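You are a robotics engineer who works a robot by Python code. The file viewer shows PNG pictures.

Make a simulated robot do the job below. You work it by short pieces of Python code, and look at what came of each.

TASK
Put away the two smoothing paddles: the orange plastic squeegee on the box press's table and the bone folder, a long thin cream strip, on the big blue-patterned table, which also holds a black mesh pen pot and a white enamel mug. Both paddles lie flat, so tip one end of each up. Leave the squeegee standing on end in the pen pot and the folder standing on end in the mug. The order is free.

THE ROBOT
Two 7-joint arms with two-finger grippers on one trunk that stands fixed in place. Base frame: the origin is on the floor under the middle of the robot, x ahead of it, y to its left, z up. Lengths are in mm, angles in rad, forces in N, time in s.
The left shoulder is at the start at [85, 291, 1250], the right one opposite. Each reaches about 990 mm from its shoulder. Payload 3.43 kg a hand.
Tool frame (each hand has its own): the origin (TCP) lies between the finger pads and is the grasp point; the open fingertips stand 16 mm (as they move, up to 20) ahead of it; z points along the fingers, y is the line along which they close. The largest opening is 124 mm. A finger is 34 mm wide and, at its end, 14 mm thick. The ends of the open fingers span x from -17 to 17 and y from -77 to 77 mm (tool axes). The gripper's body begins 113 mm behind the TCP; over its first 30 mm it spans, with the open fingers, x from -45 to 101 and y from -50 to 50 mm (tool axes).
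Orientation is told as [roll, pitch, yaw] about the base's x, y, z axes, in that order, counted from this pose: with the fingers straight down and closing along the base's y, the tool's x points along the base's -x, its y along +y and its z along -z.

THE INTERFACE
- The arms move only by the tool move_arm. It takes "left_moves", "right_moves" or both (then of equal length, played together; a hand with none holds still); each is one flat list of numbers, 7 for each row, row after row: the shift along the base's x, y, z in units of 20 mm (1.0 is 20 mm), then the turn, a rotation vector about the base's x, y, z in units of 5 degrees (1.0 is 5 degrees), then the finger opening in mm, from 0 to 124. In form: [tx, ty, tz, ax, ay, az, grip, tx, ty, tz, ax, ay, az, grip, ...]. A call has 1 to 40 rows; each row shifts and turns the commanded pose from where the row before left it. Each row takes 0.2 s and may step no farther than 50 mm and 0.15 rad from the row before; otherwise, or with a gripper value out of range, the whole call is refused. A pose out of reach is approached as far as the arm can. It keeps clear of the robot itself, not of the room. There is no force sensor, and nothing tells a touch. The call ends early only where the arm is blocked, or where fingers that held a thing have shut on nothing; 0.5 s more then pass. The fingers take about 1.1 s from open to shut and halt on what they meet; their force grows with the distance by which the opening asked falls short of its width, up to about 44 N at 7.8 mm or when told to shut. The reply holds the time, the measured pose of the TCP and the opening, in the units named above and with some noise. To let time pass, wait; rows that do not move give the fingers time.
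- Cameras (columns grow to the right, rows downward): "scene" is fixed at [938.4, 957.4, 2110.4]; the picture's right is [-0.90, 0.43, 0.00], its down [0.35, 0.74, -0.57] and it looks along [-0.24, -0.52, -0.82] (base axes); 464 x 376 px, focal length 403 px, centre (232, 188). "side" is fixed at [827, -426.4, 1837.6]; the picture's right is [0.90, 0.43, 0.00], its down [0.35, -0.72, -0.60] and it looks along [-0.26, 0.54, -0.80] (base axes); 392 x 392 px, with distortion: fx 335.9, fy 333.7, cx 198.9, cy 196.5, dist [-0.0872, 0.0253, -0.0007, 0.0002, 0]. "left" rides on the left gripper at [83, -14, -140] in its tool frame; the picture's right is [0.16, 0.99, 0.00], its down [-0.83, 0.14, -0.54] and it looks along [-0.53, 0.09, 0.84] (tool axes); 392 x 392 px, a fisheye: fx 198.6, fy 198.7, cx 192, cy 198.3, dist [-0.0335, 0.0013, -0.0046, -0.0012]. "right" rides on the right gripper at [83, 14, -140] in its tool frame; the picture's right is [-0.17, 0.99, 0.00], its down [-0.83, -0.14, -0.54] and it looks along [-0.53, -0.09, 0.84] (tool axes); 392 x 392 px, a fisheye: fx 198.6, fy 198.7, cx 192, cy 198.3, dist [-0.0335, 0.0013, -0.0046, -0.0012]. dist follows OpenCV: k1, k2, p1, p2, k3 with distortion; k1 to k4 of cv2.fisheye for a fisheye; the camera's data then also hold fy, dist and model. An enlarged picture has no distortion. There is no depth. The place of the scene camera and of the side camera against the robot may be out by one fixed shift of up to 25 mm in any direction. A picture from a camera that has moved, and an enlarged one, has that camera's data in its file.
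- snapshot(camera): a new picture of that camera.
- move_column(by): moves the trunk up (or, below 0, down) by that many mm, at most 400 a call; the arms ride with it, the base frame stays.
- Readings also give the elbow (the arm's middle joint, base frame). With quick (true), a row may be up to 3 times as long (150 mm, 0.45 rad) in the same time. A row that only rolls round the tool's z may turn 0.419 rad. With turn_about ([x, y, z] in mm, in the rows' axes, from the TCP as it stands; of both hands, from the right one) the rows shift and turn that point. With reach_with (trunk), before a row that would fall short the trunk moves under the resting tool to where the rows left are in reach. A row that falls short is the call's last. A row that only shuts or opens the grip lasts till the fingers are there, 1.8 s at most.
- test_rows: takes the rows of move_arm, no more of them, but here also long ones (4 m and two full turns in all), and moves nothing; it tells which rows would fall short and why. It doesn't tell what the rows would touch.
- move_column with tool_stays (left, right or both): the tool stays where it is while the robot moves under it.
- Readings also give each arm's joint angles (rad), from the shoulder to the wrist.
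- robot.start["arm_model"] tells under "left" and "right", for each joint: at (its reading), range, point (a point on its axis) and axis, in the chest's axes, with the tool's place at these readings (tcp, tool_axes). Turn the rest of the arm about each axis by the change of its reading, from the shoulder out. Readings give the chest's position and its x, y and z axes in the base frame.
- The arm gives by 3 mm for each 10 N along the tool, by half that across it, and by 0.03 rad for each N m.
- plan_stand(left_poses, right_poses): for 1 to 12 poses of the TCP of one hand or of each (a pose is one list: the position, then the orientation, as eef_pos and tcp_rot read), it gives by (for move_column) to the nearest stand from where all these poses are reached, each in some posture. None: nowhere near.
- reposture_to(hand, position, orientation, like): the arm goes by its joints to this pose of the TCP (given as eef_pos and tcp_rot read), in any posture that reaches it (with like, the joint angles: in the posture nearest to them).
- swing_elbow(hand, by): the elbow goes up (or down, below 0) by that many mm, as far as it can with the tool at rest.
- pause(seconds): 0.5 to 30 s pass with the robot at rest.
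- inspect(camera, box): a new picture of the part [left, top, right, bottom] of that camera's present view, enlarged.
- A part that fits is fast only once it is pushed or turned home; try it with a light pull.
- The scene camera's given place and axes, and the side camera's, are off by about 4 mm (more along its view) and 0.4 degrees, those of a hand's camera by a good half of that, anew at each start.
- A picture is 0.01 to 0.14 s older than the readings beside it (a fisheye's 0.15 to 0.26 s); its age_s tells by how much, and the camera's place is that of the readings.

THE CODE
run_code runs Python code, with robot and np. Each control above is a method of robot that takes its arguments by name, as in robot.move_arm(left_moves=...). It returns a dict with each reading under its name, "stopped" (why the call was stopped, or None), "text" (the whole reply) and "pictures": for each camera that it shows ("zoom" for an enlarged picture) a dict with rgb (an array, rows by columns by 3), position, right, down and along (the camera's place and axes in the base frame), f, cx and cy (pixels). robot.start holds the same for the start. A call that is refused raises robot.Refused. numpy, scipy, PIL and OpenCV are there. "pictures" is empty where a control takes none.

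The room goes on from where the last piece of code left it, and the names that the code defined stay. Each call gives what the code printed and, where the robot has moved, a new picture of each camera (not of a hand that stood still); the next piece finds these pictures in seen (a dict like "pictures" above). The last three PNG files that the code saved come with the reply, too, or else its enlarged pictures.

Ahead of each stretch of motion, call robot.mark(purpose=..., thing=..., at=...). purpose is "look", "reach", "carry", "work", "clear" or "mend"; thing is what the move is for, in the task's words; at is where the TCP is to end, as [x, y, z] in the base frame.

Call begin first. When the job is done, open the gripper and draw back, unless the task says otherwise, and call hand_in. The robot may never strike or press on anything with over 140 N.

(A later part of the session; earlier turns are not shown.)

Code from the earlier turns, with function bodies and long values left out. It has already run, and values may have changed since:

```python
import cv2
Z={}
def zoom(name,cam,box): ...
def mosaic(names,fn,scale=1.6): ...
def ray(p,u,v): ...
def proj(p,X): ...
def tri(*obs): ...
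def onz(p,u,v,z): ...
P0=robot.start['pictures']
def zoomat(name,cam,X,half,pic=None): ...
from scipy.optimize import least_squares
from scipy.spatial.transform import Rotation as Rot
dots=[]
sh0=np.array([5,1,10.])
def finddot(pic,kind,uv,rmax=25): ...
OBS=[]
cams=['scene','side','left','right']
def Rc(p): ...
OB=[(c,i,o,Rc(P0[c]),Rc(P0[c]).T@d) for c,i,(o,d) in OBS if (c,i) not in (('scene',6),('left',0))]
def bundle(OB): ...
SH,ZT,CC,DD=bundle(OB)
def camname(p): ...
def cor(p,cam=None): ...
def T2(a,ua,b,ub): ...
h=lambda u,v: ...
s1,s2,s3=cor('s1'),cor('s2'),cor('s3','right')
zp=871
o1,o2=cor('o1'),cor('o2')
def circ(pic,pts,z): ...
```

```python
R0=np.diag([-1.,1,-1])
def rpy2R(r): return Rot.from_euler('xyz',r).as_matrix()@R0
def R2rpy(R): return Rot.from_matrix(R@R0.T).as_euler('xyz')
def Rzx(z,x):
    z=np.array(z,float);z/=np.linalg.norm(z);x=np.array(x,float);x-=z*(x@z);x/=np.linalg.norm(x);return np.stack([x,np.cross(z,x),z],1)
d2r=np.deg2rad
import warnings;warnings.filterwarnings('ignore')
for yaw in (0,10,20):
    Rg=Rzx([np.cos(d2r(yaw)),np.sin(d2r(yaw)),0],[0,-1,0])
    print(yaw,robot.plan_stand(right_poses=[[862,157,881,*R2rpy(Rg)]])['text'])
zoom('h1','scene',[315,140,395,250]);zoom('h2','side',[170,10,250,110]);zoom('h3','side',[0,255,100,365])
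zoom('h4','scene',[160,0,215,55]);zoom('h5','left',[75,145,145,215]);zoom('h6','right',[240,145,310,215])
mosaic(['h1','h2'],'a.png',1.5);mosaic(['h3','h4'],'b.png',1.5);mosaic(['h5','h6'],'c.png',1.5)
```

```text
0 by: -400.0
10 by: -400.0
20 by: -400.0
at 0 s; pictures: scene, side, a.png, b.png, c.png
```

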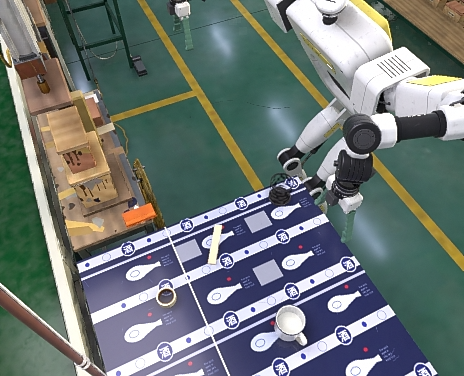

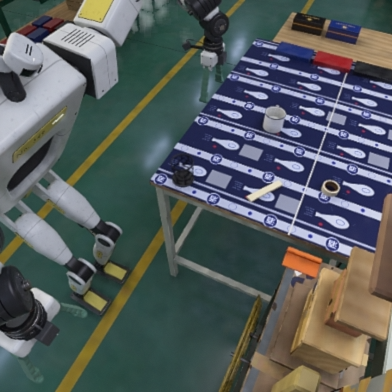

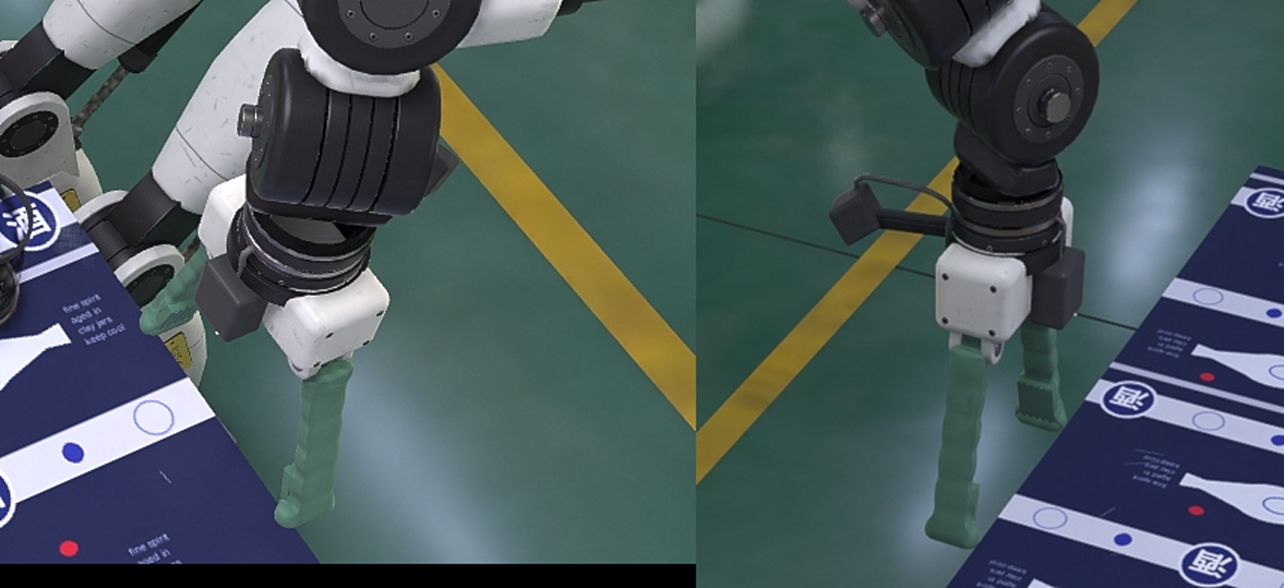

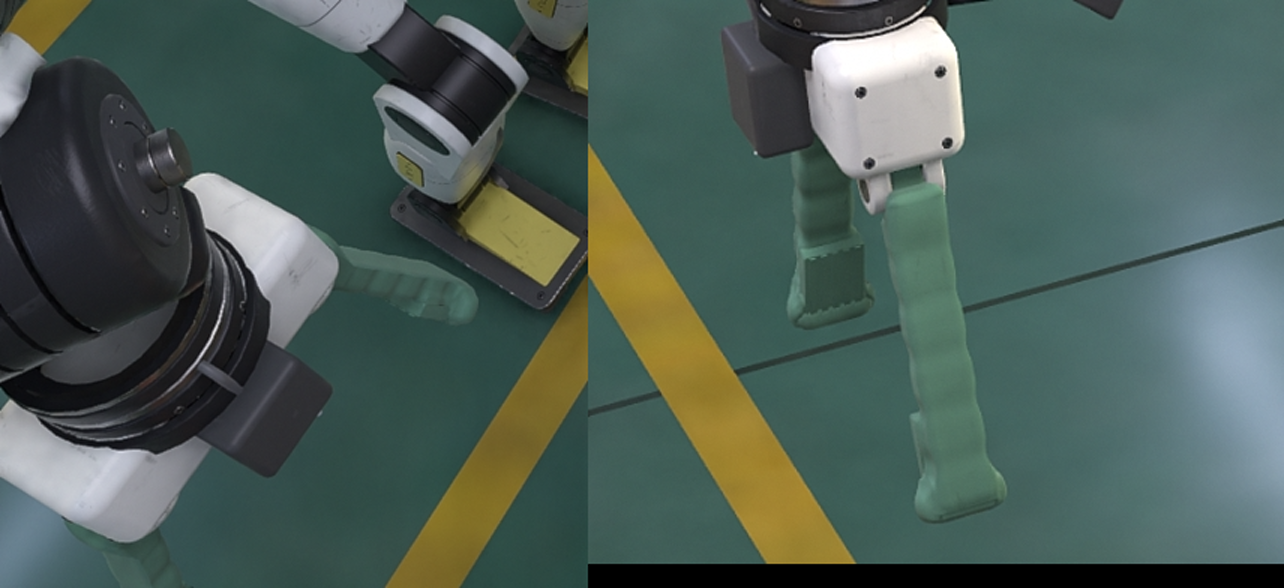

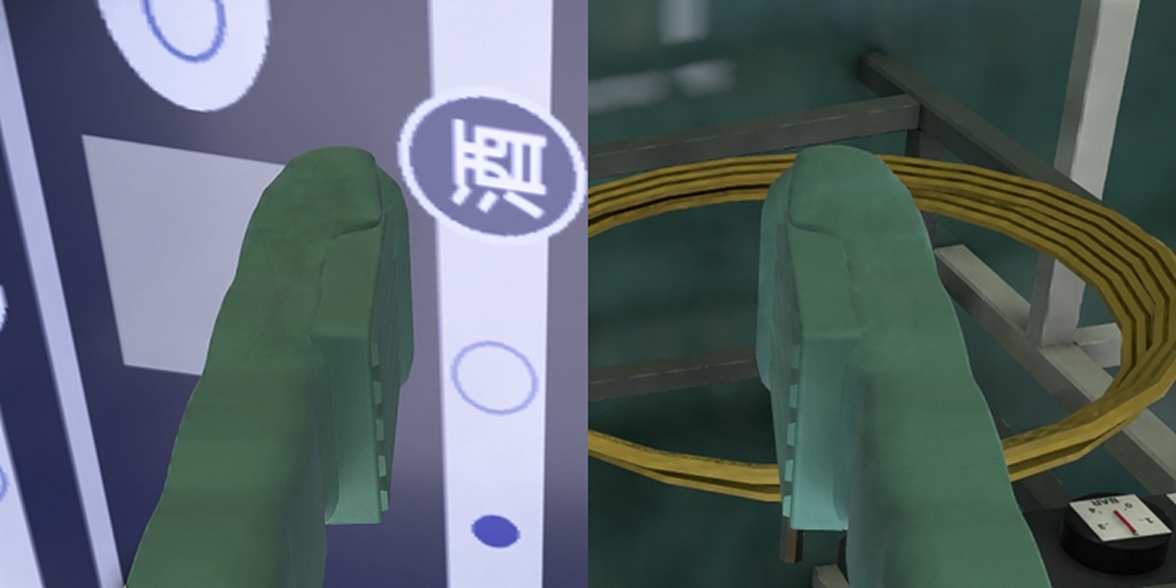

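```python
def totool(p,pos,rpy):
    R=rpy2R(rpy);q=dict(p);q['position']=R.T@(p['position']-np.array(pos))
    for k in('right','down','along'):q[k]=R.T@p[k]
    return q
def mirror(p,ax):
    q=dict(p);m=np.ones(3);m[ax]=-1
    for k in('position','right','down','along'):q[k]=p[k]*m
    return q
S=robot.start
t5=totool(cor('h5','left'),S['left_eef_pos'],S['left_tcp_rot']);t6=totool(cor('h6','right'),S['right_eef_pos'],S['right_tcp_rot'])
g=lambda u,v:(u/1.5,v/1.5)
print('pad back',tri((t5,*g(367,333)),(mirror(t5,0),*g(380,522))),tri((t6,*g(803-588,335)),(mirror(t6,0),*g(792-588,528))))
print('pad front',tri((t5,*g(383,225)),(mirror(t5,0),*g(400,388))),tri((t6,*g(786-588,225)),(mirror(t6,0),*g(771-588,390))))
for nm,uv in dict(tip=(340,148),inner=(376,165),inner2=(380,215),outer=(270,190),outer2=(240,270)).items():
    o,d=ray(t5,*g(*uv));print(nm,[(o+d*(x-o[0])/d[0]).round(1) for x in(13,16)])
# x-z outline from scene camera
t4=totool(cor('h4'),S['right_eef_pos'],S['right_tcp_rot'])
def rect(pic,fn,xs,ys):
    X,Y=np.meshgrid(xs,ys);Pt=fn(X.ravel(),Y.ravel());uv=proj(pic,Pt).reshape(*X.shape,2).astype(np.float32)
    return cv2.remap(pic['rgb'],uv[...,0],uv[...,1],cv2.INTER_CUBIC)
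zoom('h7','side',[55,290,95,330]);zoom('h8','scene',[168,22,200,54]);zoom('h9','scene',[330,215,362,247])
mosaic(['h7'],'a.png',2);mosaic(['h8'],'b.png',2);mosaic(['h9'],'c.png',2)
for pit in (0,15,30,45,60):
  for hand in('left','right'):
    z=[np.cos(d2r(pit)),0,-np.sin(d2r(pit))]
    out=[]
    for nm,x in (('cam-y',[0,-1,0]),('camup',[0,0,1]),('camdown',[0,0,-1])):
        out.append((nm,robot.plan_stand(**{hand+'_poses':[[865,157,881 if pit==0 else 900,*R2rpy(Rzx(z,x))]]})['text']))
    print(pit,hand,out)
```

```text
pad back (array([ 12.6, -59.9, -19.5]), [0.0, 0.0]) (array([ 12.5,  56.5, -24.1]), [0.1, 0.1])
pad front (array([ 11.9, -66.9,   8.1]), [0.5, 0.5]) (array([11.7, 63.4,  3.3]), [0.4, 0.4])
tip [array([ 13. , -79.3,  26.8]), array([ 16. , -76.6,  19.9])]
inner [array([ 13. , -73.3,  23.1]), array([ 16. , -70.8,  16.3])]
inner2 [array([ 13. , -67.8,   8.3]), array([ 16. , -65.6,   2.1])]
outer [array([ 13. , -82. ,  10.7]), array([ 16. , -79.2,   4.4])]
outer2 [array([ 13. , -76.6, -10.6]), array([ 16. , -74.1, -16. ])]
0 left [('cam-y', 'by: -200.0'), ('camup', 'by: -200.0'), ('camdown', 'by: -200.0')]
0 right [('cam-y', 'by: -400.0'), ('camup', 'by: None'), ('camdown', 'by: None')]
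15 left [('cam-y', 'by: -100.0'), ('camup', 'by: -100.0'), ('camdown', 'by: -100.0')]
15 right [('cam-y', 'by: -200.0'), ('camup', 'by: None'), ('camdown', 'by: None')]
30 left [('cam-y', 'by: -100.0'), ('camup', 'by: -100.0'), ('camdown', 'by: -100.0')]
30 right [('cam-y', 'by: None'), ('camup', 'by: None'), ('camdown', 'by: None')]
45 left [('cam-y', 'by: -200.0'), ('camup', 'by: -200.0'), ('camdown', 'by: -200.0')]
45 right [('cam-y', 'by: None'), ('camup', 'by: None'), ('camdown', 'by: None')]
60 left [('cam-y', 'by: -300.0'), ('camup', 'by: -300.0'), ('camdown', 'by: -300.0')]
60 right [('cam-y', 'by: None'), ('camup', 'by: None'), ('camdown', 'by: None')]
at 0 s; pictures: scene, side, a.png, b.png, c.png
```

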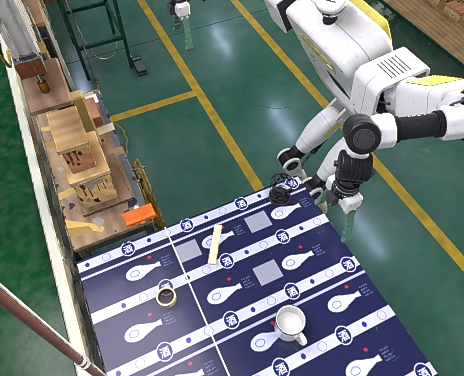

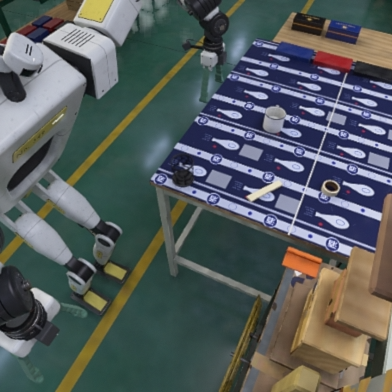

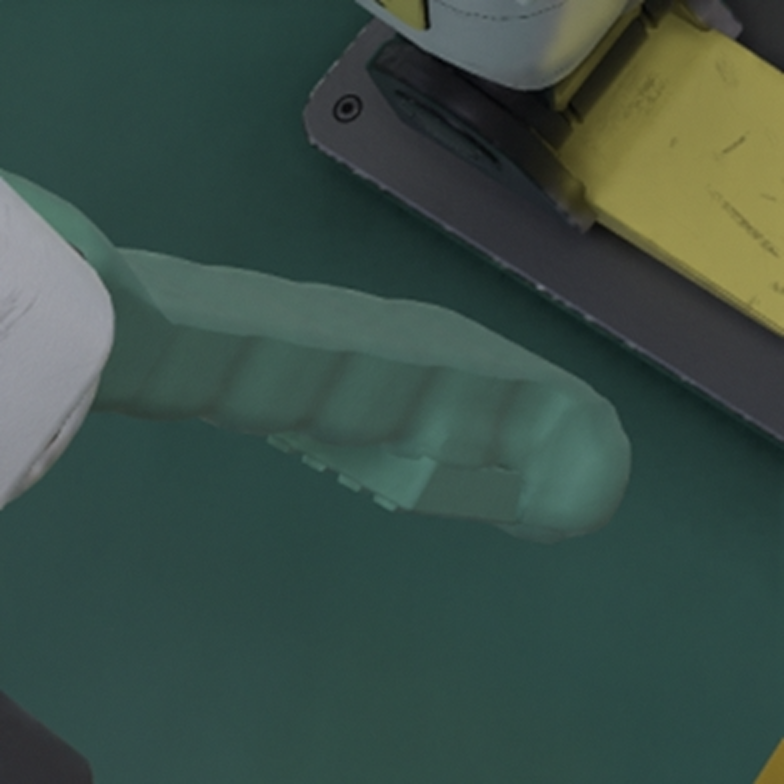

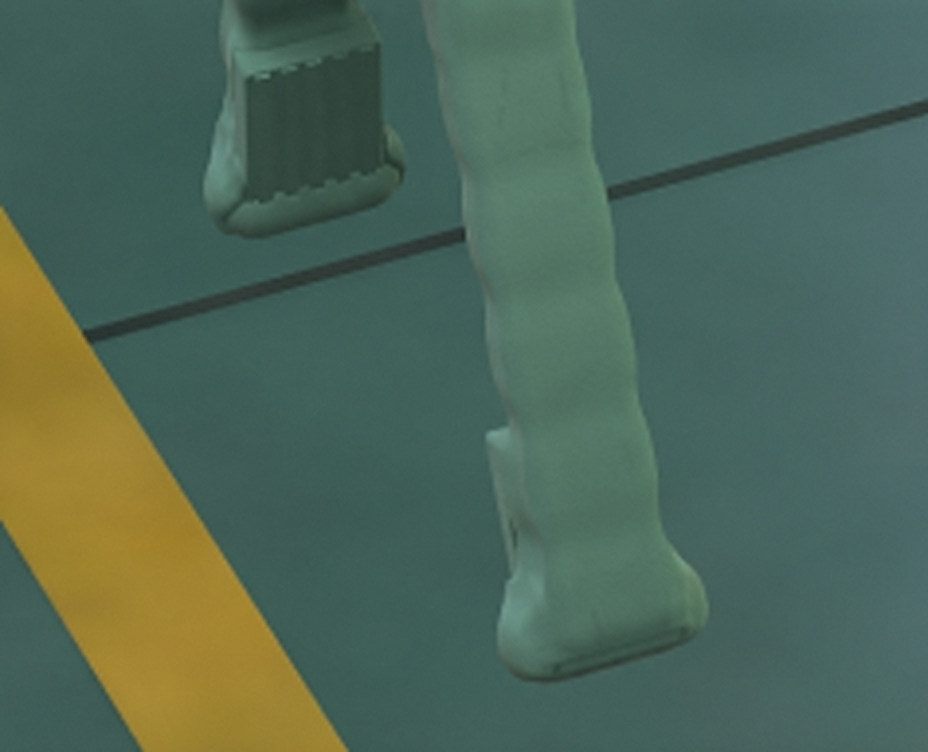

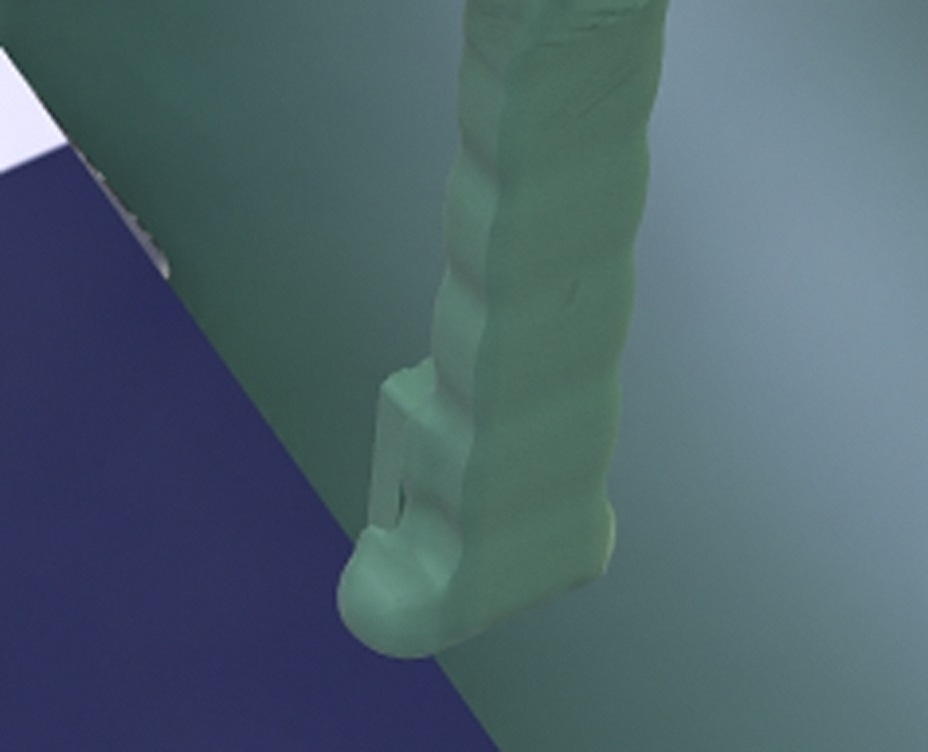

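```python
AM=robot.start['arm_model']
def fk(hand,q,st):
    m=AM[hand];R=np.eye(3);t=np.zeros(3);pts=[];axs=[]
    for i in range(7):
        a=np.array(m['axis'][i]);a/=np.linalg.norm(a);p=np.array(m['point'][i])
        pts.append(R@p+t);axs.append(R@a)
        Ri=Rot.from_rotvec(a*(q[i]-m['at'][i])).as_matrix();t=t+R@(p-Ri@p);R=R@Ri
    C=np.array(st['chest axes']).T;c=np.array(st['chest position'])
    return C@(R@np.array(m['tcp'])+t)+c, C@R@np.array(m['tool_axes']).T, np.array(pts)@C.T+c, np.array(axs)@C.T
print(fk('left',S['left_joint angles'],S)[:3])
def ik(hand,q,st,p,R,it=30):
    q=np.array(q,float);rg=np.array(AM[hand]['range'])
    for _ in range(it):
        t,Rt,pts,ax=fk(hand,q,st);e=np.r_[(p-t)/300,Rot.from_matrix(R@Rt.T).as_rotvec()]
        if np.linalg.norm(e)<3e-4:break
        J=np.r_[np.cross(ax,t-pts).T/300,ax.T];w=np.ones(7)
        for _ in range(3):
            Jw=J*w;dq=w*(Jw.T@np.linalg.solve(Jw@Jw.T+1e-3*np.eye(6),e))
            bad=((q+dq<rg[:,0]+.02)&(dq<0))|((q+dq>rg[:,1]-.02)&(dq>0))
            if not bad.any():break
            w[bad]=0
        q=q+dq*min(1,0.3/np.abs(dq).max())
    return q,np.linalg.norm(e)
def rows_from(poses,p0,Rr0):
    out=[];p=np.array(p0,float);R=Rr0
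    for pp,RR,gp in poses:
        out+=[*((pp-p)/20),*(Rot.from_matrix(RR@R.T).as_rotvec()/d2r(5)),gp];p,R=pp,RR
    return [float(x) for x in out]
def lin(p0,Ra,p1,Rb,g0,g1,n):
    rv=Rot.from_matrix(Rb@Ra.T).as_rotvec();o=[]
    for i in range(1,n+1):
        s=i/n;o.append((np.array(p0)+(np.array(p1)-np.array(p0))*s,Rot.from_rotvec(rv*s).as_matrix()@Ra,g0+(g1-g0)*s))
    return o
def sim(hand,q,st,poses,every=5):
    for i,(p,R,gp) in enumerate(poses):
        q,e=ik(hand,q,st,p,R)
        if (i+1)%every==0 or i==len(poses)-1: f=fk(hand,q,st);print(i+1,p.round(),q.round(2),'elb',f[2][3].round(),'j5',f[2][4].round(),'err',round(e,3))
    return q
fa=np.array([683.4,295.6,ZT]);fb=np.array([763.1,420,ZT]);fd=(fb-fa)/np.linalg.norm(fb-fa);print(np.linalg.norm(fb-fa))
pL=np.array(S['left_eef_pos']);RL=rpy2R(S['left_tcp_rot'])
gpos=fb-fd*30+[0,0,20]
for nm,xd,up in(('F2',fd,1),('F1',-fd,-1)):
    Rg=Rzx([0,0,-1],xd);az=d2r(45)
    Rm=Rzx([np.cos(az),np.sin(az),-.15],[0,0,up])
    ps=lin(pL,RL,gpos+[0,0,80],Rg,124,44,10)+lin(gpos+[0,0,80],Rg,gpos,Rg,44,44,5)+lin(gpos,Rg,gpos+[0,0,60],Rg,44,44,5)+lin(gpos+[0,0,60],Rg,np.array([637,708,1100]),Rm,44,44,10)+lin([637,708,1100],Rm,np.array([637,708,995]),Rm,44,44,5)
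    print(nm);sim('left',S['left_joint angles'],S,ps)
    r=robot.test_rows(left_moves=rows_from(ps,pL,RL));print(r)
```

```text
(array([ 420.90318092,  542.13344438, 1105.79966612]), array([[-1.00005193,  0.0008906 ,  0.00090371],
       [ 0.00089053,  0.99999976, -0.00014301],
       [-0.00090377, -0.00004216, -1.00005212]]), array([[  84.9224    ,  215.792     , 1250.354     ],
       [  84.9524    ,  290.792     , 1250.354     ],
       [  93.11118109,  388.42037837, 1311.30057176],
       [ 144.00497121,  612.77390903, 1455.08793152],
       [ 398.25254852,  509.07771469, 1420.44974586],
       [ 420.78795636,  542.14393   , 1350.81848203],
       [ 420.83586151,  542.14156491, 1295.81551286]]))
147.74115878792884
F2
5 [ 585.  469. 1039.] [-0.19  2.49  0.39  1.66 -0.94  0.59  1.3 ] elb [ 313.  515. 1466.] j5 [ 553.  437. 1350.] err 0.0
10 [747. 395. 972.] [-0.76  2.52  1.15  1.13 -1.36  0.3  -0.07] elb [ 406.  491. 1328.] j5 [ 666.  402. 1303.] err 0.19
15 [747. 395. 892.] [-0.76  2.52  1.12  1.21 -1.36  0.26  0.  ] elb [ 406.  492. 1327.] j5 [ 658.  385. 1287.] err 0.338
20 [747. 395. 952.] [-0.76  2.52  1.16  1.16 -1.36  0.28 -0.04] elb [ 406.  491. 1328.] j5 [ 664.  395. 1302.] err 0.211
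25 [ 692.  551. 1026.] [-0.62  2.3   1.01  1.63 -1.33 -0.45  0.09] elb [ 344.  560. 1348.] j5 [ 573.  415. 1289.] err 0.0
30 [ 637.  708. 1100.] [-0.14  1.95  0.17  1.95 -0.25 -1.25 -0.73] elb [ 202.  646. 1347.] j5 [ 418.  561. 1196.] err 0.0
35 [637. 708. 995.] [-0.51  2.14  0.13  1.83  0.03 -1.32 -0.59] elb [ 284.  612. 1328.] j5 [ 428.  560. 1098.] err 0.0
{'stopped': None, 'text': 'left hand would fall short: row 9, 10, 11, 12, 13, 14, 15, 16, 17, 18, 19, 20, 21 (row 9: joint 2, 5 at its end (1 is at the shoulder); short by 26.0 mm and 0.14 rad; another posture of the arm reaches the last pose; with reach_with the robot looks for a place from which the rows are in reach)', 'left hand would fall short': 'row 9, 10, 11, 12, 13, 14, 15, 16, 17, 18, 19, 20, 21 (row 9: joint 2, 5 at its end (1 is at the shoulder); short by 26.0 mm and 0.14 rad; another posture of the arm reaches the last pose; with reach_with the robot looks for a place from which the rows are in reach)', 'pictures': {}}
F1
5 [ 585.  469. 1039.] [-0.24  2.42  0.52  1.63 -1.08  0.54  2.81] elb [ 314.  532. 1446.] j5 [ 557.  438. 1353.] err 0.0
10 [747. 395. 972.] [-0.9   2.5   1.4   1.04 -1.41  0.15  2.95] elb [ 411.  494. 1290.] j5 [ 677.  419. 1288.] err 0.172
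15 [747. 395. 892.] [-1.1   2.5   1.59  1.03 -1.41 -0.05  2.95] elb [ 413.  494. 1230.] j5 [ 679.  419. 1218.] err 0.164
20 [747. 395. 952.] [-0.95  2.5   1.44  1.04 -1.41  0.1   2.97] elb [ 412.  494. 1276.] j5 [ 678.  417. 1271.] err 0.165
25 [ 692.  551. 1026.] [-0.88  2.19  1.45  1.55 -1.41 -0.58  2.97] elb [ 331.  586. 1285.] j5 [ 577.  460. 1290.] err 0.096
30 [ 637.  708. 1100.] [-0.83  1.68  0.98  1.95  0.25 -1.25  1.64] elb [ 156.  670. 1247.] j5 [ 395.  573. 1146.] err 0.0
35 [637. 708. 995.] [-0.99  1.87  0.72  1.79  0.76 -1.24  1.56] elb [ 218.  653. 1233.] j5 [ 394.  572. 1034.] err 0.0
{'stopped': None, 'text': 'left hand would fall short: row 9, 10, 23, 24, 25 (row 9: joint 2, 5 at its end (1 is at the shoulder); short by 27.0 mm and 0.07 rad; another posture of the arm reaches the last pose; with reach_with the robot looks for a place from which the rows are in reach)', 'left hand would fall short': 'row 9, 10, 23, 24, 25 (row 9: joint 2, 5 at its end (1 is at the shoulder); short by 27.0 mm and 0.07 rad; another posture of the arm reaches the last pose; with reach_with the robot looks for a place from which the rows are in reach)', 'pictures': {}}
at 0 s; pictures: scene, side
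```

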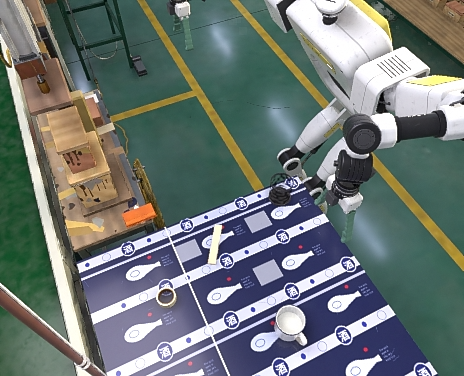

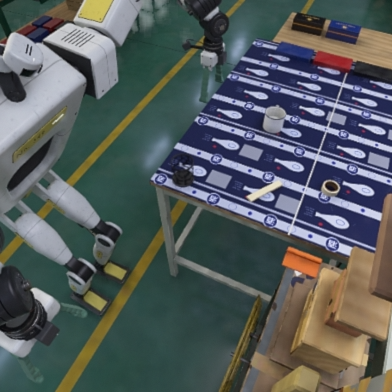

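```python
import time
t0=time.time()
def ps_(hand,*poses): return robot.plan_stand(**{hand+'_poses':[[*map(float,p),*map(float,R2rpy(R))] for p,R in poses]})['text']
Rh=Rzx([1,0,0],[0,-1,0])
for z in (1250,1050,880):
    print(z,[(x,ps_('left',([x,291,z],Rh))[4:]) for x in range(960,1200,20)])
for yaw in (0,10,20):
    Rg=Rzx([np.cos(d2r(yaw)),np.sin(d2r(yaw)),0],[0,-1,0])
    print(yaw,ps_('right',([864,127,876],Rg)),ps_('left',([864,127,876],Rg)))
print('folder',ps_('left',(gpos,Rzx([0,0,-1],fd))),ps_('left',(gpos+[0,0,80],Rzx([0,0,-1],fd))))
print('pot',ps_('left',([427,280,1000],R0),([427,280,1110],R0)),ps_('right',([427,280,1000],R0),([427,280,1110],R0)))
print('all',ps_('left',(gpos,Rzx([0,0,-1],fd)),([864,127,876],Rh),([427,280,1000],Rzx([0,0,-1],[0,-1,0])),([427,280,1110],Rzx([0,0,-1],[0,-1,0])),([637,708,995],Rzx([1,1,-.2],[0,0,1]))))
print(time.time()-t0)
```

```text
1250 [(960, '-100.0'), (980, '-100.0'), (1000, '-100.0'), (1020, '-100.0'), (1040, '-100.0'), (1060, 'None'), (1080, 'None'), (1100, 'None'), (1120, 'None'), (1140, 'None'), (1160, 'None'), (1180, 'None')]
1050 [(960, '-200.0'), (980, '-300.0'), (1000, '-300.0'), (1020, '-300.0'), (1040, '-300.0'), (1060, '-300.0'), (1080, '-300.0'), (1100, '-400.0'), (1120, 'None'), (1140, 'None'), (1160, 'None'), (1180, 'None')]
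880 [(960, '-300.0'), (980, '-300.0'), (1000, '-400.0'), (1020, '-400.0'), (1040, '-400.0'), (1060, '-400.0'), (1080, '-400.0'), (1100, '-400.0'), (1120, '-400.0'), (1140, 'None'), (1160, 'None'), (1180, 'None')]
0 by: -400.0 by: -200.0
10 by: -400.0 by: -200.0
20 by: -300.0 by: -200.0
folder by: -200.0 by: -100.0
pot by: 100.0 by: None
all by: -200.0
8.934638261795044
at 0 s; pictures: scene, side
```

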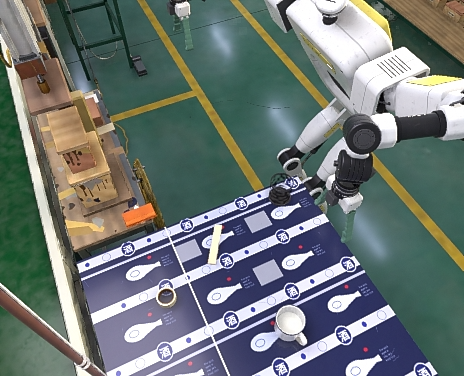

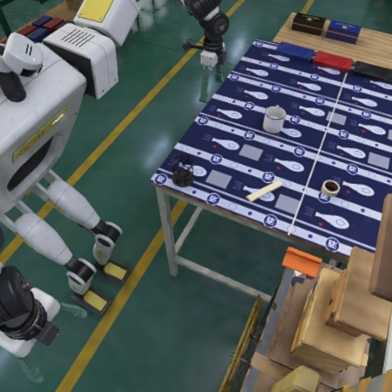

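```python
def chest(pitch,x,z):
    c,s=np.cos(d2r(pitch)),np.sin(d2r(pitch));return {'chest axes':[[c,0,-s],[0,1,0],[s,0,c]],'chest position':[x-20*c,0,z+20*s]}
POT=np.array([426.7,280.6]);MUG=np.array([637.4,708.2])
def dcyl(P,c,r,ztop):
    dr=np.maximum(np.linalg.norm(P[:,:2]-c,axis=1)-r,0);dz=np.maximum(P[:,2]-ztop,0);return np.hypot(dr,dz)
def dbox(P,lo,hi): return np.linalg.norm(np.maximum(np.maximum(np.array(lo)-P,P-np.array(hi)),0),axis=1)
def armclear(q,st,hand='left'):
    t,R,pts,ax=fk(hand,q,st);ch=[pts[1],pts[3],pts[4],pts[5],pts[6]]
    P=np.concatenate([np.linspace(a,b,15) for a,b in zip(ch,ch[1:])])
    return round(dcyl(P,POT,42,970).min()),round(dbox(P,[330,213,840],[1200,1500,872]).min())
def allsol(st,p,R,hand='left',n=60):
    rg=np.array(AM[hand]['range']);rs=np.random.RandomState(0);o=[]
    for _ in range(n):
        q,e=ik(hand,rs.uniform(rg[:,0]*.9,rg[:,1]*.9),st,np.array(p,float),R,60)
        if e<1e-3 and (q>rg[:,0]).all() and (q<rg[:,1]).all() and all(np.abs(q-x).max()>.2 for x in o):o.append(q)
    o.sort(key=lambda q:-fk(hand,q,st)[2][3][2])
    for q in o:f=fk(hand,q,st);print('  ',q.round(2),'elb',f[2][3].round(),'j5',f[2][4].round(),armclear(q,st,hand))
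    return o
print('table corner',onz(cor('p1'),*h(778,135),ZT),onz(cor('p1'),*h(0,440),ZT))
for st in (chest(45,125,1050),chest(55,135,1050)):
    for yaw in (0,10):
        print(st['chest position'],yaw);allsol(st,[864,127,876],Rzx([np.cos(d2r(yaw)),np.sin(d2r(yaw)),0],[0,-1,0]))
```

```text
table corner [316.60857369 218.64427973 871.78568253] [496.02193605 218.03656826 871.78568253]
[np.float64(110.85786437626905), 0, np.float64(1064.1421356237308)] 0
   [ 2.68  0.11 -2.48  1.64 -0.43 -1.29 -1.81] elb [ 498.  313. 1148.] j5 [597. 146. 951.] (120, 84)
   [ 2.56  0.27 -2.38  1.65  0.2  -1.31 -2.56] elb [ 499.  373. 1103.] j5 [598. 192. 919.] (90, 50)
   [ 2.49  0.31 -2.33  1.64  0.42 -1.29 -2.83] elb [ 498.  387. 1078.] j5 [597. 201. 900.] (81, 30)
   [ 2.15  0.41 -1.94  1.59  0.87 -1.13  2.67] elb [480. 417. 966.] j5 [585. 192. 843.] (64, 0)
   [ 1.4   0.13 -0.77  1.61  0.69 -0.65  1.7 ] elb [366. 320. 750.] j5 [555. 133. 828.] (0, 30)
   [ 1.19 -0.37 -0.12  1.65  0.29 -0.45  1.15] elb [295. 149. 734.] j5 [547. 113. 844.] (107, 86)
   [ 1.26 -0.11 -0.42  1.63  0.49 -0.52  1.41] elb [324. 235. 724.] j5 [549. 121. 836.] (45, 67)
[np.float64(110.85786437626905), 0, np.float64(1064.1421356237308)] 10
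   [ 2.53  0.05 -2.2   1.47 -1.12 -1.34 -1.43] elb [ 508.  285. 1098.] j5 [606.  70. 953.] (111, 119)
   [ 2.47  0.17 -2.1   1.52 -0.81 -1.43 -1.83] elb [ 508.  328. 1079.] j5 [608. 102. 953.] (101, 119)
   [ 2.12  0.27 -1.94  1.46  1.16 -1.3   2.42] elb [491. 363. 950.] j5 [591. 138. 825.] (27, 0)
   [ 1.52  0.07 -0.96  1.48  1.06 -0.69  1.62] elb [396. 293. 775.] j5 [561.  76. 825.] (0, 6)
   [ 1.41 -0.04 -0.75  1.5   0.95 -0.57  1.47] elb [369. 255. 753.] j5 [557.  69. 833.] (17, 27)
   [ 1.27 -0.27 -0.4   1.54  0.71 -0.38  1.21] elb [323. 175. 740.] j5 [551.  61. 848.] (99, 61)
[np.float64(123.52847127297908), 0, np.float64(1066.3830408857798)] 0
   [ 2.88  0.04 -2.51  1.65 -0.67 -1.29 -1.53] elb [ 506.  287. 1158.] j5 [597. 124. 953.] (134, 86)
   [ 2.68  0.31 -2.36  1.67  0.46 -1.32 -2.84] elb [ 508.  387. 1083.] j5 [599. 201. 899.] (88, 29)
   [ 1.69  0.26 -1.    1.64  0.82 -0.75  1.85] elb [400. 363. 779.] j5 [560. 142. 824.] (0, 3)
   [ 1.35 -0.33 -0.18  1.68  0.32 -0.47  1.17] elb [300. 159. 727.] j5 [547. 113. 843.] (101, 81)
   [ 1.47  0.01 -0.58  1.66  0.61 -0.58  1.52] elb [345. 276. 727.] j5 [552. 125. 832.] (10, 49)
[np.float64(123.52847127297908), 0, np.float64(1066.3830408857798)] 10
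   [ 2.71  0.02 -2.22  1.48 -1.27 -1.32 -1.25] elb [ 517.  272. 1100.] j5 [607.  57. 950.] (112, 119)
   [ 2.64  0.14 -2.08  1.53 -1.03 -1.44 -1.63] elb [ 519.  318. 1078.] j5 [611.  87. 955.] (99, 119)
   [ 2.63  0.19 -2.06  1.56 -0.84 -1.47 -1.83] elb [ 518.  335. 1072.] j5 [611. 103. 953.] (96, 119)
   [ 2.1   0.25 -1.66  1.47  1.31 -1.12  2.04] elb [479. 356. 887.] j5 [583. 111. 811.] (23, 0)
   [ 1.59 -0.   -0.81  1.53  1.   -0.6   1.48] elb [381. 267. 753.] j5 [558.  69. 831.] (2, 20)
   [ 1.44 -0.25 -0.44  1.57  0.75 -0.41  1.22] elb [330. 183. 735.] j5 [552.  61. 846.] (90, 57)
at 0 s; pictures: none, as the robot has not moved
```

```python
def margin(q,hand):
    rg=np.array(AM[hand]['range']);return np.minimum(q-rg[:,0],rg[:,1]-q)[:6].min()
def best(st,p,R,hand,nat=True,n=24):
    rg=np.array(AM[hand]['range']);rs=np.random.RandomState(1);b=None
    for _ in range(n):
        q0=rs.uniform(rg[:,0]*.8,rg[:,1]*.8)
        if nat:q0[:3]=[rs.uniform(.8,2.8),rs.uniform(-.2,1.2),rs.uniform(-2.3,0)]
        q,e=ik(hand,q0,st,np.array(p,float),R,30)
        if e<1e-3 and (q[1]<1.57)==nat and abs(q[6])<3 and (b is None or margin(q,hand)>margin(b,hand)):b=q
    if b is None:return None
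    f=fk(hand,b,st);return round(margin(b,hand),2),b.round(2),f[2][3].round(),armclear(b,st,hand)
for nm,st in (('-200',chest(47,125,1050)),('-300',chest(55,140,950))):
    for yaw in (10,20,30,45):
        print(nm,'R grasp yaw',yaw,best(st,[864,122,876],Rzx([np.cos(d2r(yaw)),np.sin(d2r(yaw)),0],[0,-1,0]),'right'))
for nm,st in (('0',chest(30.5,85,1250)),('-200',chest(47,125,1050))):
    for hand,cases in (('right',[(20,60),(30,60),(45,60),(45,90)]),('left',[(0,0),(0,-90),(10,-45)])):
        for tilt,az in cases:
            a=np.array([np.cos(d2r(az)),np.sin(d2r(az)),0]);z=a*np.sin(d2r(tilt))-np.array([0,0,np.cos(d2r(tilt))])
            print(nm,hand,'pot',tilt,az,best(st,[427,280,1100],Rzx(z,a),hand))
```

```text
-200 R grasp yaw 10 (np.float64(0.33), array([ 2.15, -0.07, -1.85,  1.17,  0.54, -1.06, -0.24]), array([ 494., -234.,  952.]), (239, 124))
-200 R grasp yaw 20 (np.float64(0.44), array([ 2.14,  0.04, -1.8 ,  1.25,  0.5 , -0.85, -0.25]), array([ 497., -275.,  947.]), (277, 156))
-200 R grasp yaw 30 (np.float64(0.53), array([ 2.11,  0.13, -1.72,  1.29,  0.41, -0.61, -0.26]), array([ 495., -308.,  939.]), (318, 186))
-200 R grasp yaw 45 (np.float64(0.6), array([ 2.01,  0.2 , -1.48,  1.24,  0.19, -0.2 , -0.36]), array([ 482., -337.,  911.]), (379, 225))
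-300 R grasp yaw 10 (np.float64(0.4), array([ 2.48, -0.  , -1.75,  1.37,  0.21, -1.2 , -0.03]), array([ 524., -258.,  926.]), (239, 124))
-300 R grasp yaw 20 (np.float64(0.5), array([ 2.34,  0.1 , -1.59,  1.43,  0.32, -0.96, -0.32]), array([ 519., -296.,  877.]), (277, 156))
-300 R grasp yaw 30 (np.float64(0.58), array([ 2.31,  0.18, -1.51,  1.46,  0.2 , -0.73, -0.29]), array([ 516., -329.,  869.]), (318, 186))
-300 R grasp yaw 45 (np.float64(0.65), array([ 2.24,  0.25, -1.35,  1.41,  0.01, -0.34, -0.32]), array([ 507., -356.,  850.]), (379, 225))
0 right pot 20 60 None
0 right pot 30 60 (np.float64(0.06), array([ 2.58, -0.34, -1.58,  1.57, -1.07,  0.02, -0.59]), array([ 397., -131., 1412.]), (299, 393))
0 right pot 45 60 (np.float64(0.16), array([ 2.48, -0.24, -1.59,  1.81, -0.97, -0.35, -0.54]), array([ 425., -167., 1385.]), (280, 366))
0 right pot 45 90 (np.float64(0.31), array([ 2.35, -0.09, -1.59,  1.71, -0.74,  0.01, -1.24]), array([ 454., -225., 1342.]), (280, 368))
0 left pot 0 0 None
0 left pot 0 -90 (np.float64(0.02), array([ 2.94,  0.75, -2.03,  2.3 , -1.28,  0.54, -1.66]), array([ 296.,  533., 1464.]), (320, 418))
0 left pot 10 -45 (np.float64(0.07), array([ 2.9 ,  0.93, -1.92,  2.41, -1.28,  0.43, -0.85]), array([ 271.,  580., 1425.]), (317, 415))
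-200 right pot 20 60 None
-200 right pot 30 60 None
-200 right pot 45 60 None
-200 right pot 45 90 (np.float64(0.18), array([ 2.74, -0.2 , -1.02,  1.52, -1.28,  0.11, -1.23]), array([ 468., -189., 1194.]), (280, 368))
-200 left pot 0 0 None
-200 left pot 0 -90 None
-200 left pot 10 -45 None
at 0 s; pictures: none, as the robot has not moved
```

```python
def Rsq(yaw): return Rzx([np.cos(d2r(yaw)),np.sin(d2r(yaw)),0],[0,-1,0])
def Rz(a): return Rot.from_euler('z',d2r(a)).as_matrix()
def Ry(a): return Rot.from_euler('y',d2r(a)).as_matrix()
def Rx(a): return Rot.from_euler('x',d2r(a)).as_matrix()
for yaw in (20,25,30,35,40,45,55):
    Rg=Rsq(yaw)
    print(yaw,'grasp',ps_('right',([860,120,876],Rg)),'pot',[(az,ps_('right',([427,270,990],Rz(az-90)@Ry(90)@Rg),([427,270,1100],Rz(az-90)@Ry(90)@Rg))[4:]) for az in (45,60,75,90,105,120)])
zoom('c1','scene',[110,150,170,210]);zoom('c2','side',[235,280,305,365]);zoom('c3','right',[210,145,345,235])
mosaic(['c1'],'a.png',2);mosaic(['c2'],'b.png',2);mosaic(['c3'],'c.png',2)
```

```text
20 grasp by: -300.0 pot [(45, 'None'), (60, 'None'), (75, 'None'), (90, 'None'), (105, 'None'), (120, 'None')]
25 grasp by: -300.0 pot [(45, 'None'), (60, 'None'), (75, 'None'), (90, 'None'), (105, 'None'), (120, 'None')]
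30 grasp by: -300.0 pot [(45, 'None'), (60, 'None'), (75, '100.0'), (90, '100.0'), (105, '100.0'), (120, 'None')]
35 grasp by: -300.0 pot [(45, 'None'), (60, '100.0'), (75, '100.0'), (90, '0.0'), (105, '0.0'), (120, '100.0')]
40 grasp by: -300.0 pot [(45, 'None'), (60, '100.0'), (75, '0.0'), (90, '0.0'), (105, '0.0'), (120, '0.0')]
45 grasp by: -300.0 pot [(45, 'None'), (60, '100.0'), (75, '0.0'), (90, '0.0'), (105, '0.0'), (120, '0.0')]
55 grasp by: -400.0 pot [(45, '100.0'), (60, '0.0'), (75, '0.0'), (90, '0.0'), (105, '0.0'), (120, '0.0')]
at 0 s; pictures: scene, side, a.png, b.png, c.png
```

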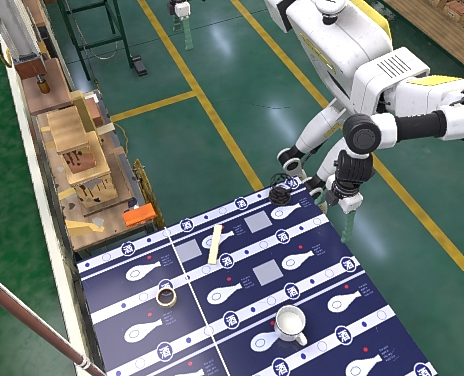

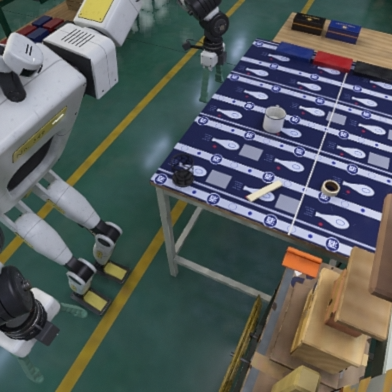

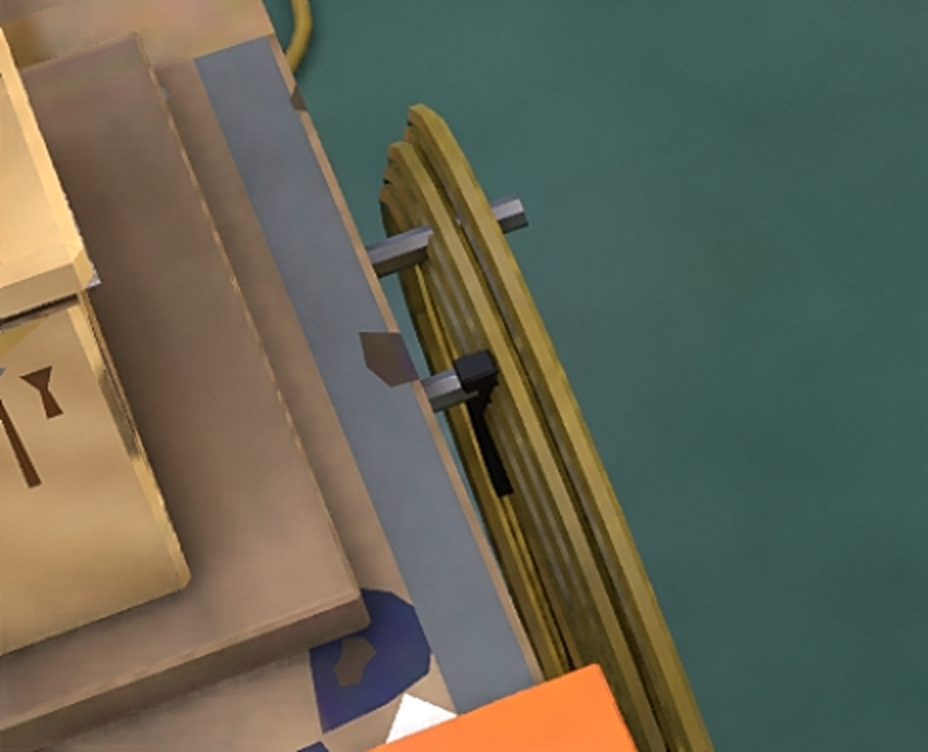

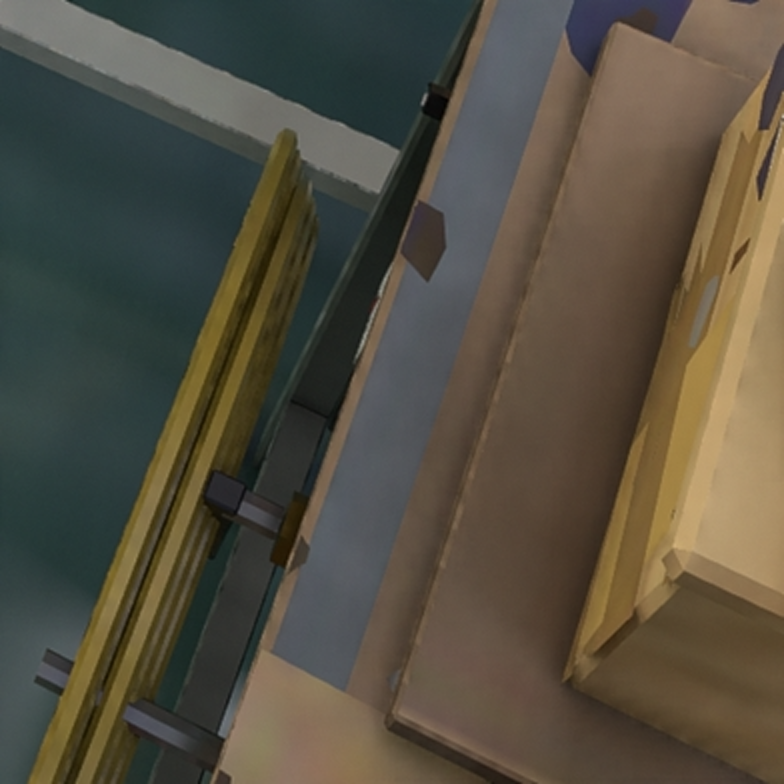

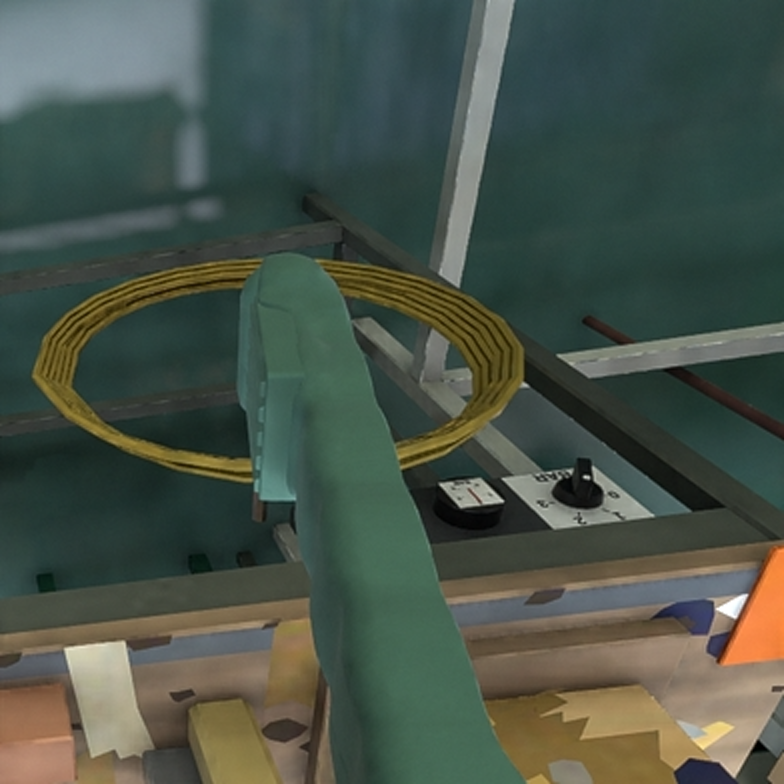

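```python
c1,c2,c3=cor('c1'),cor('c2'),cor('c3','right')
print('hook tip',tri((c1,*h(524,211)),(c2,*h(42,666))))
print('lever top',tri((c1,*h(477,366)),(c2,*h(226,489))))
print('knob',tri((c3,*h(581,478)),(c2,*h(425,100))))
print('coil +y',tri((c3,*h(522,362)),(c2,*h(287,131))))
zoom('lf1','left',[80,150,135,215]);zoom('lf2','left',[240,170,295,235]);zoom('rf1','right',[88,170,143,235]);zoom('rf2','right',[248,148,303,213])
mosaic(['lf1','lf2'],'a.png',2);mosaic(['rf1','rf2'],'b.png',2)
```

```text
hook tip (array([ 823.6, -182.5,  739.9]), [0.8, 0.8])
lever top (array([ 860.3, -106.8,  763.3]), [0.7, 0.7])
knob (array([880.6,  55.2, 766.5]), [1.6, 1.6])
coil +y (array([838.2,  67.5, 654.8]), [1.5, 1.5])
at 0 s; pictures: a.png, b.png
```

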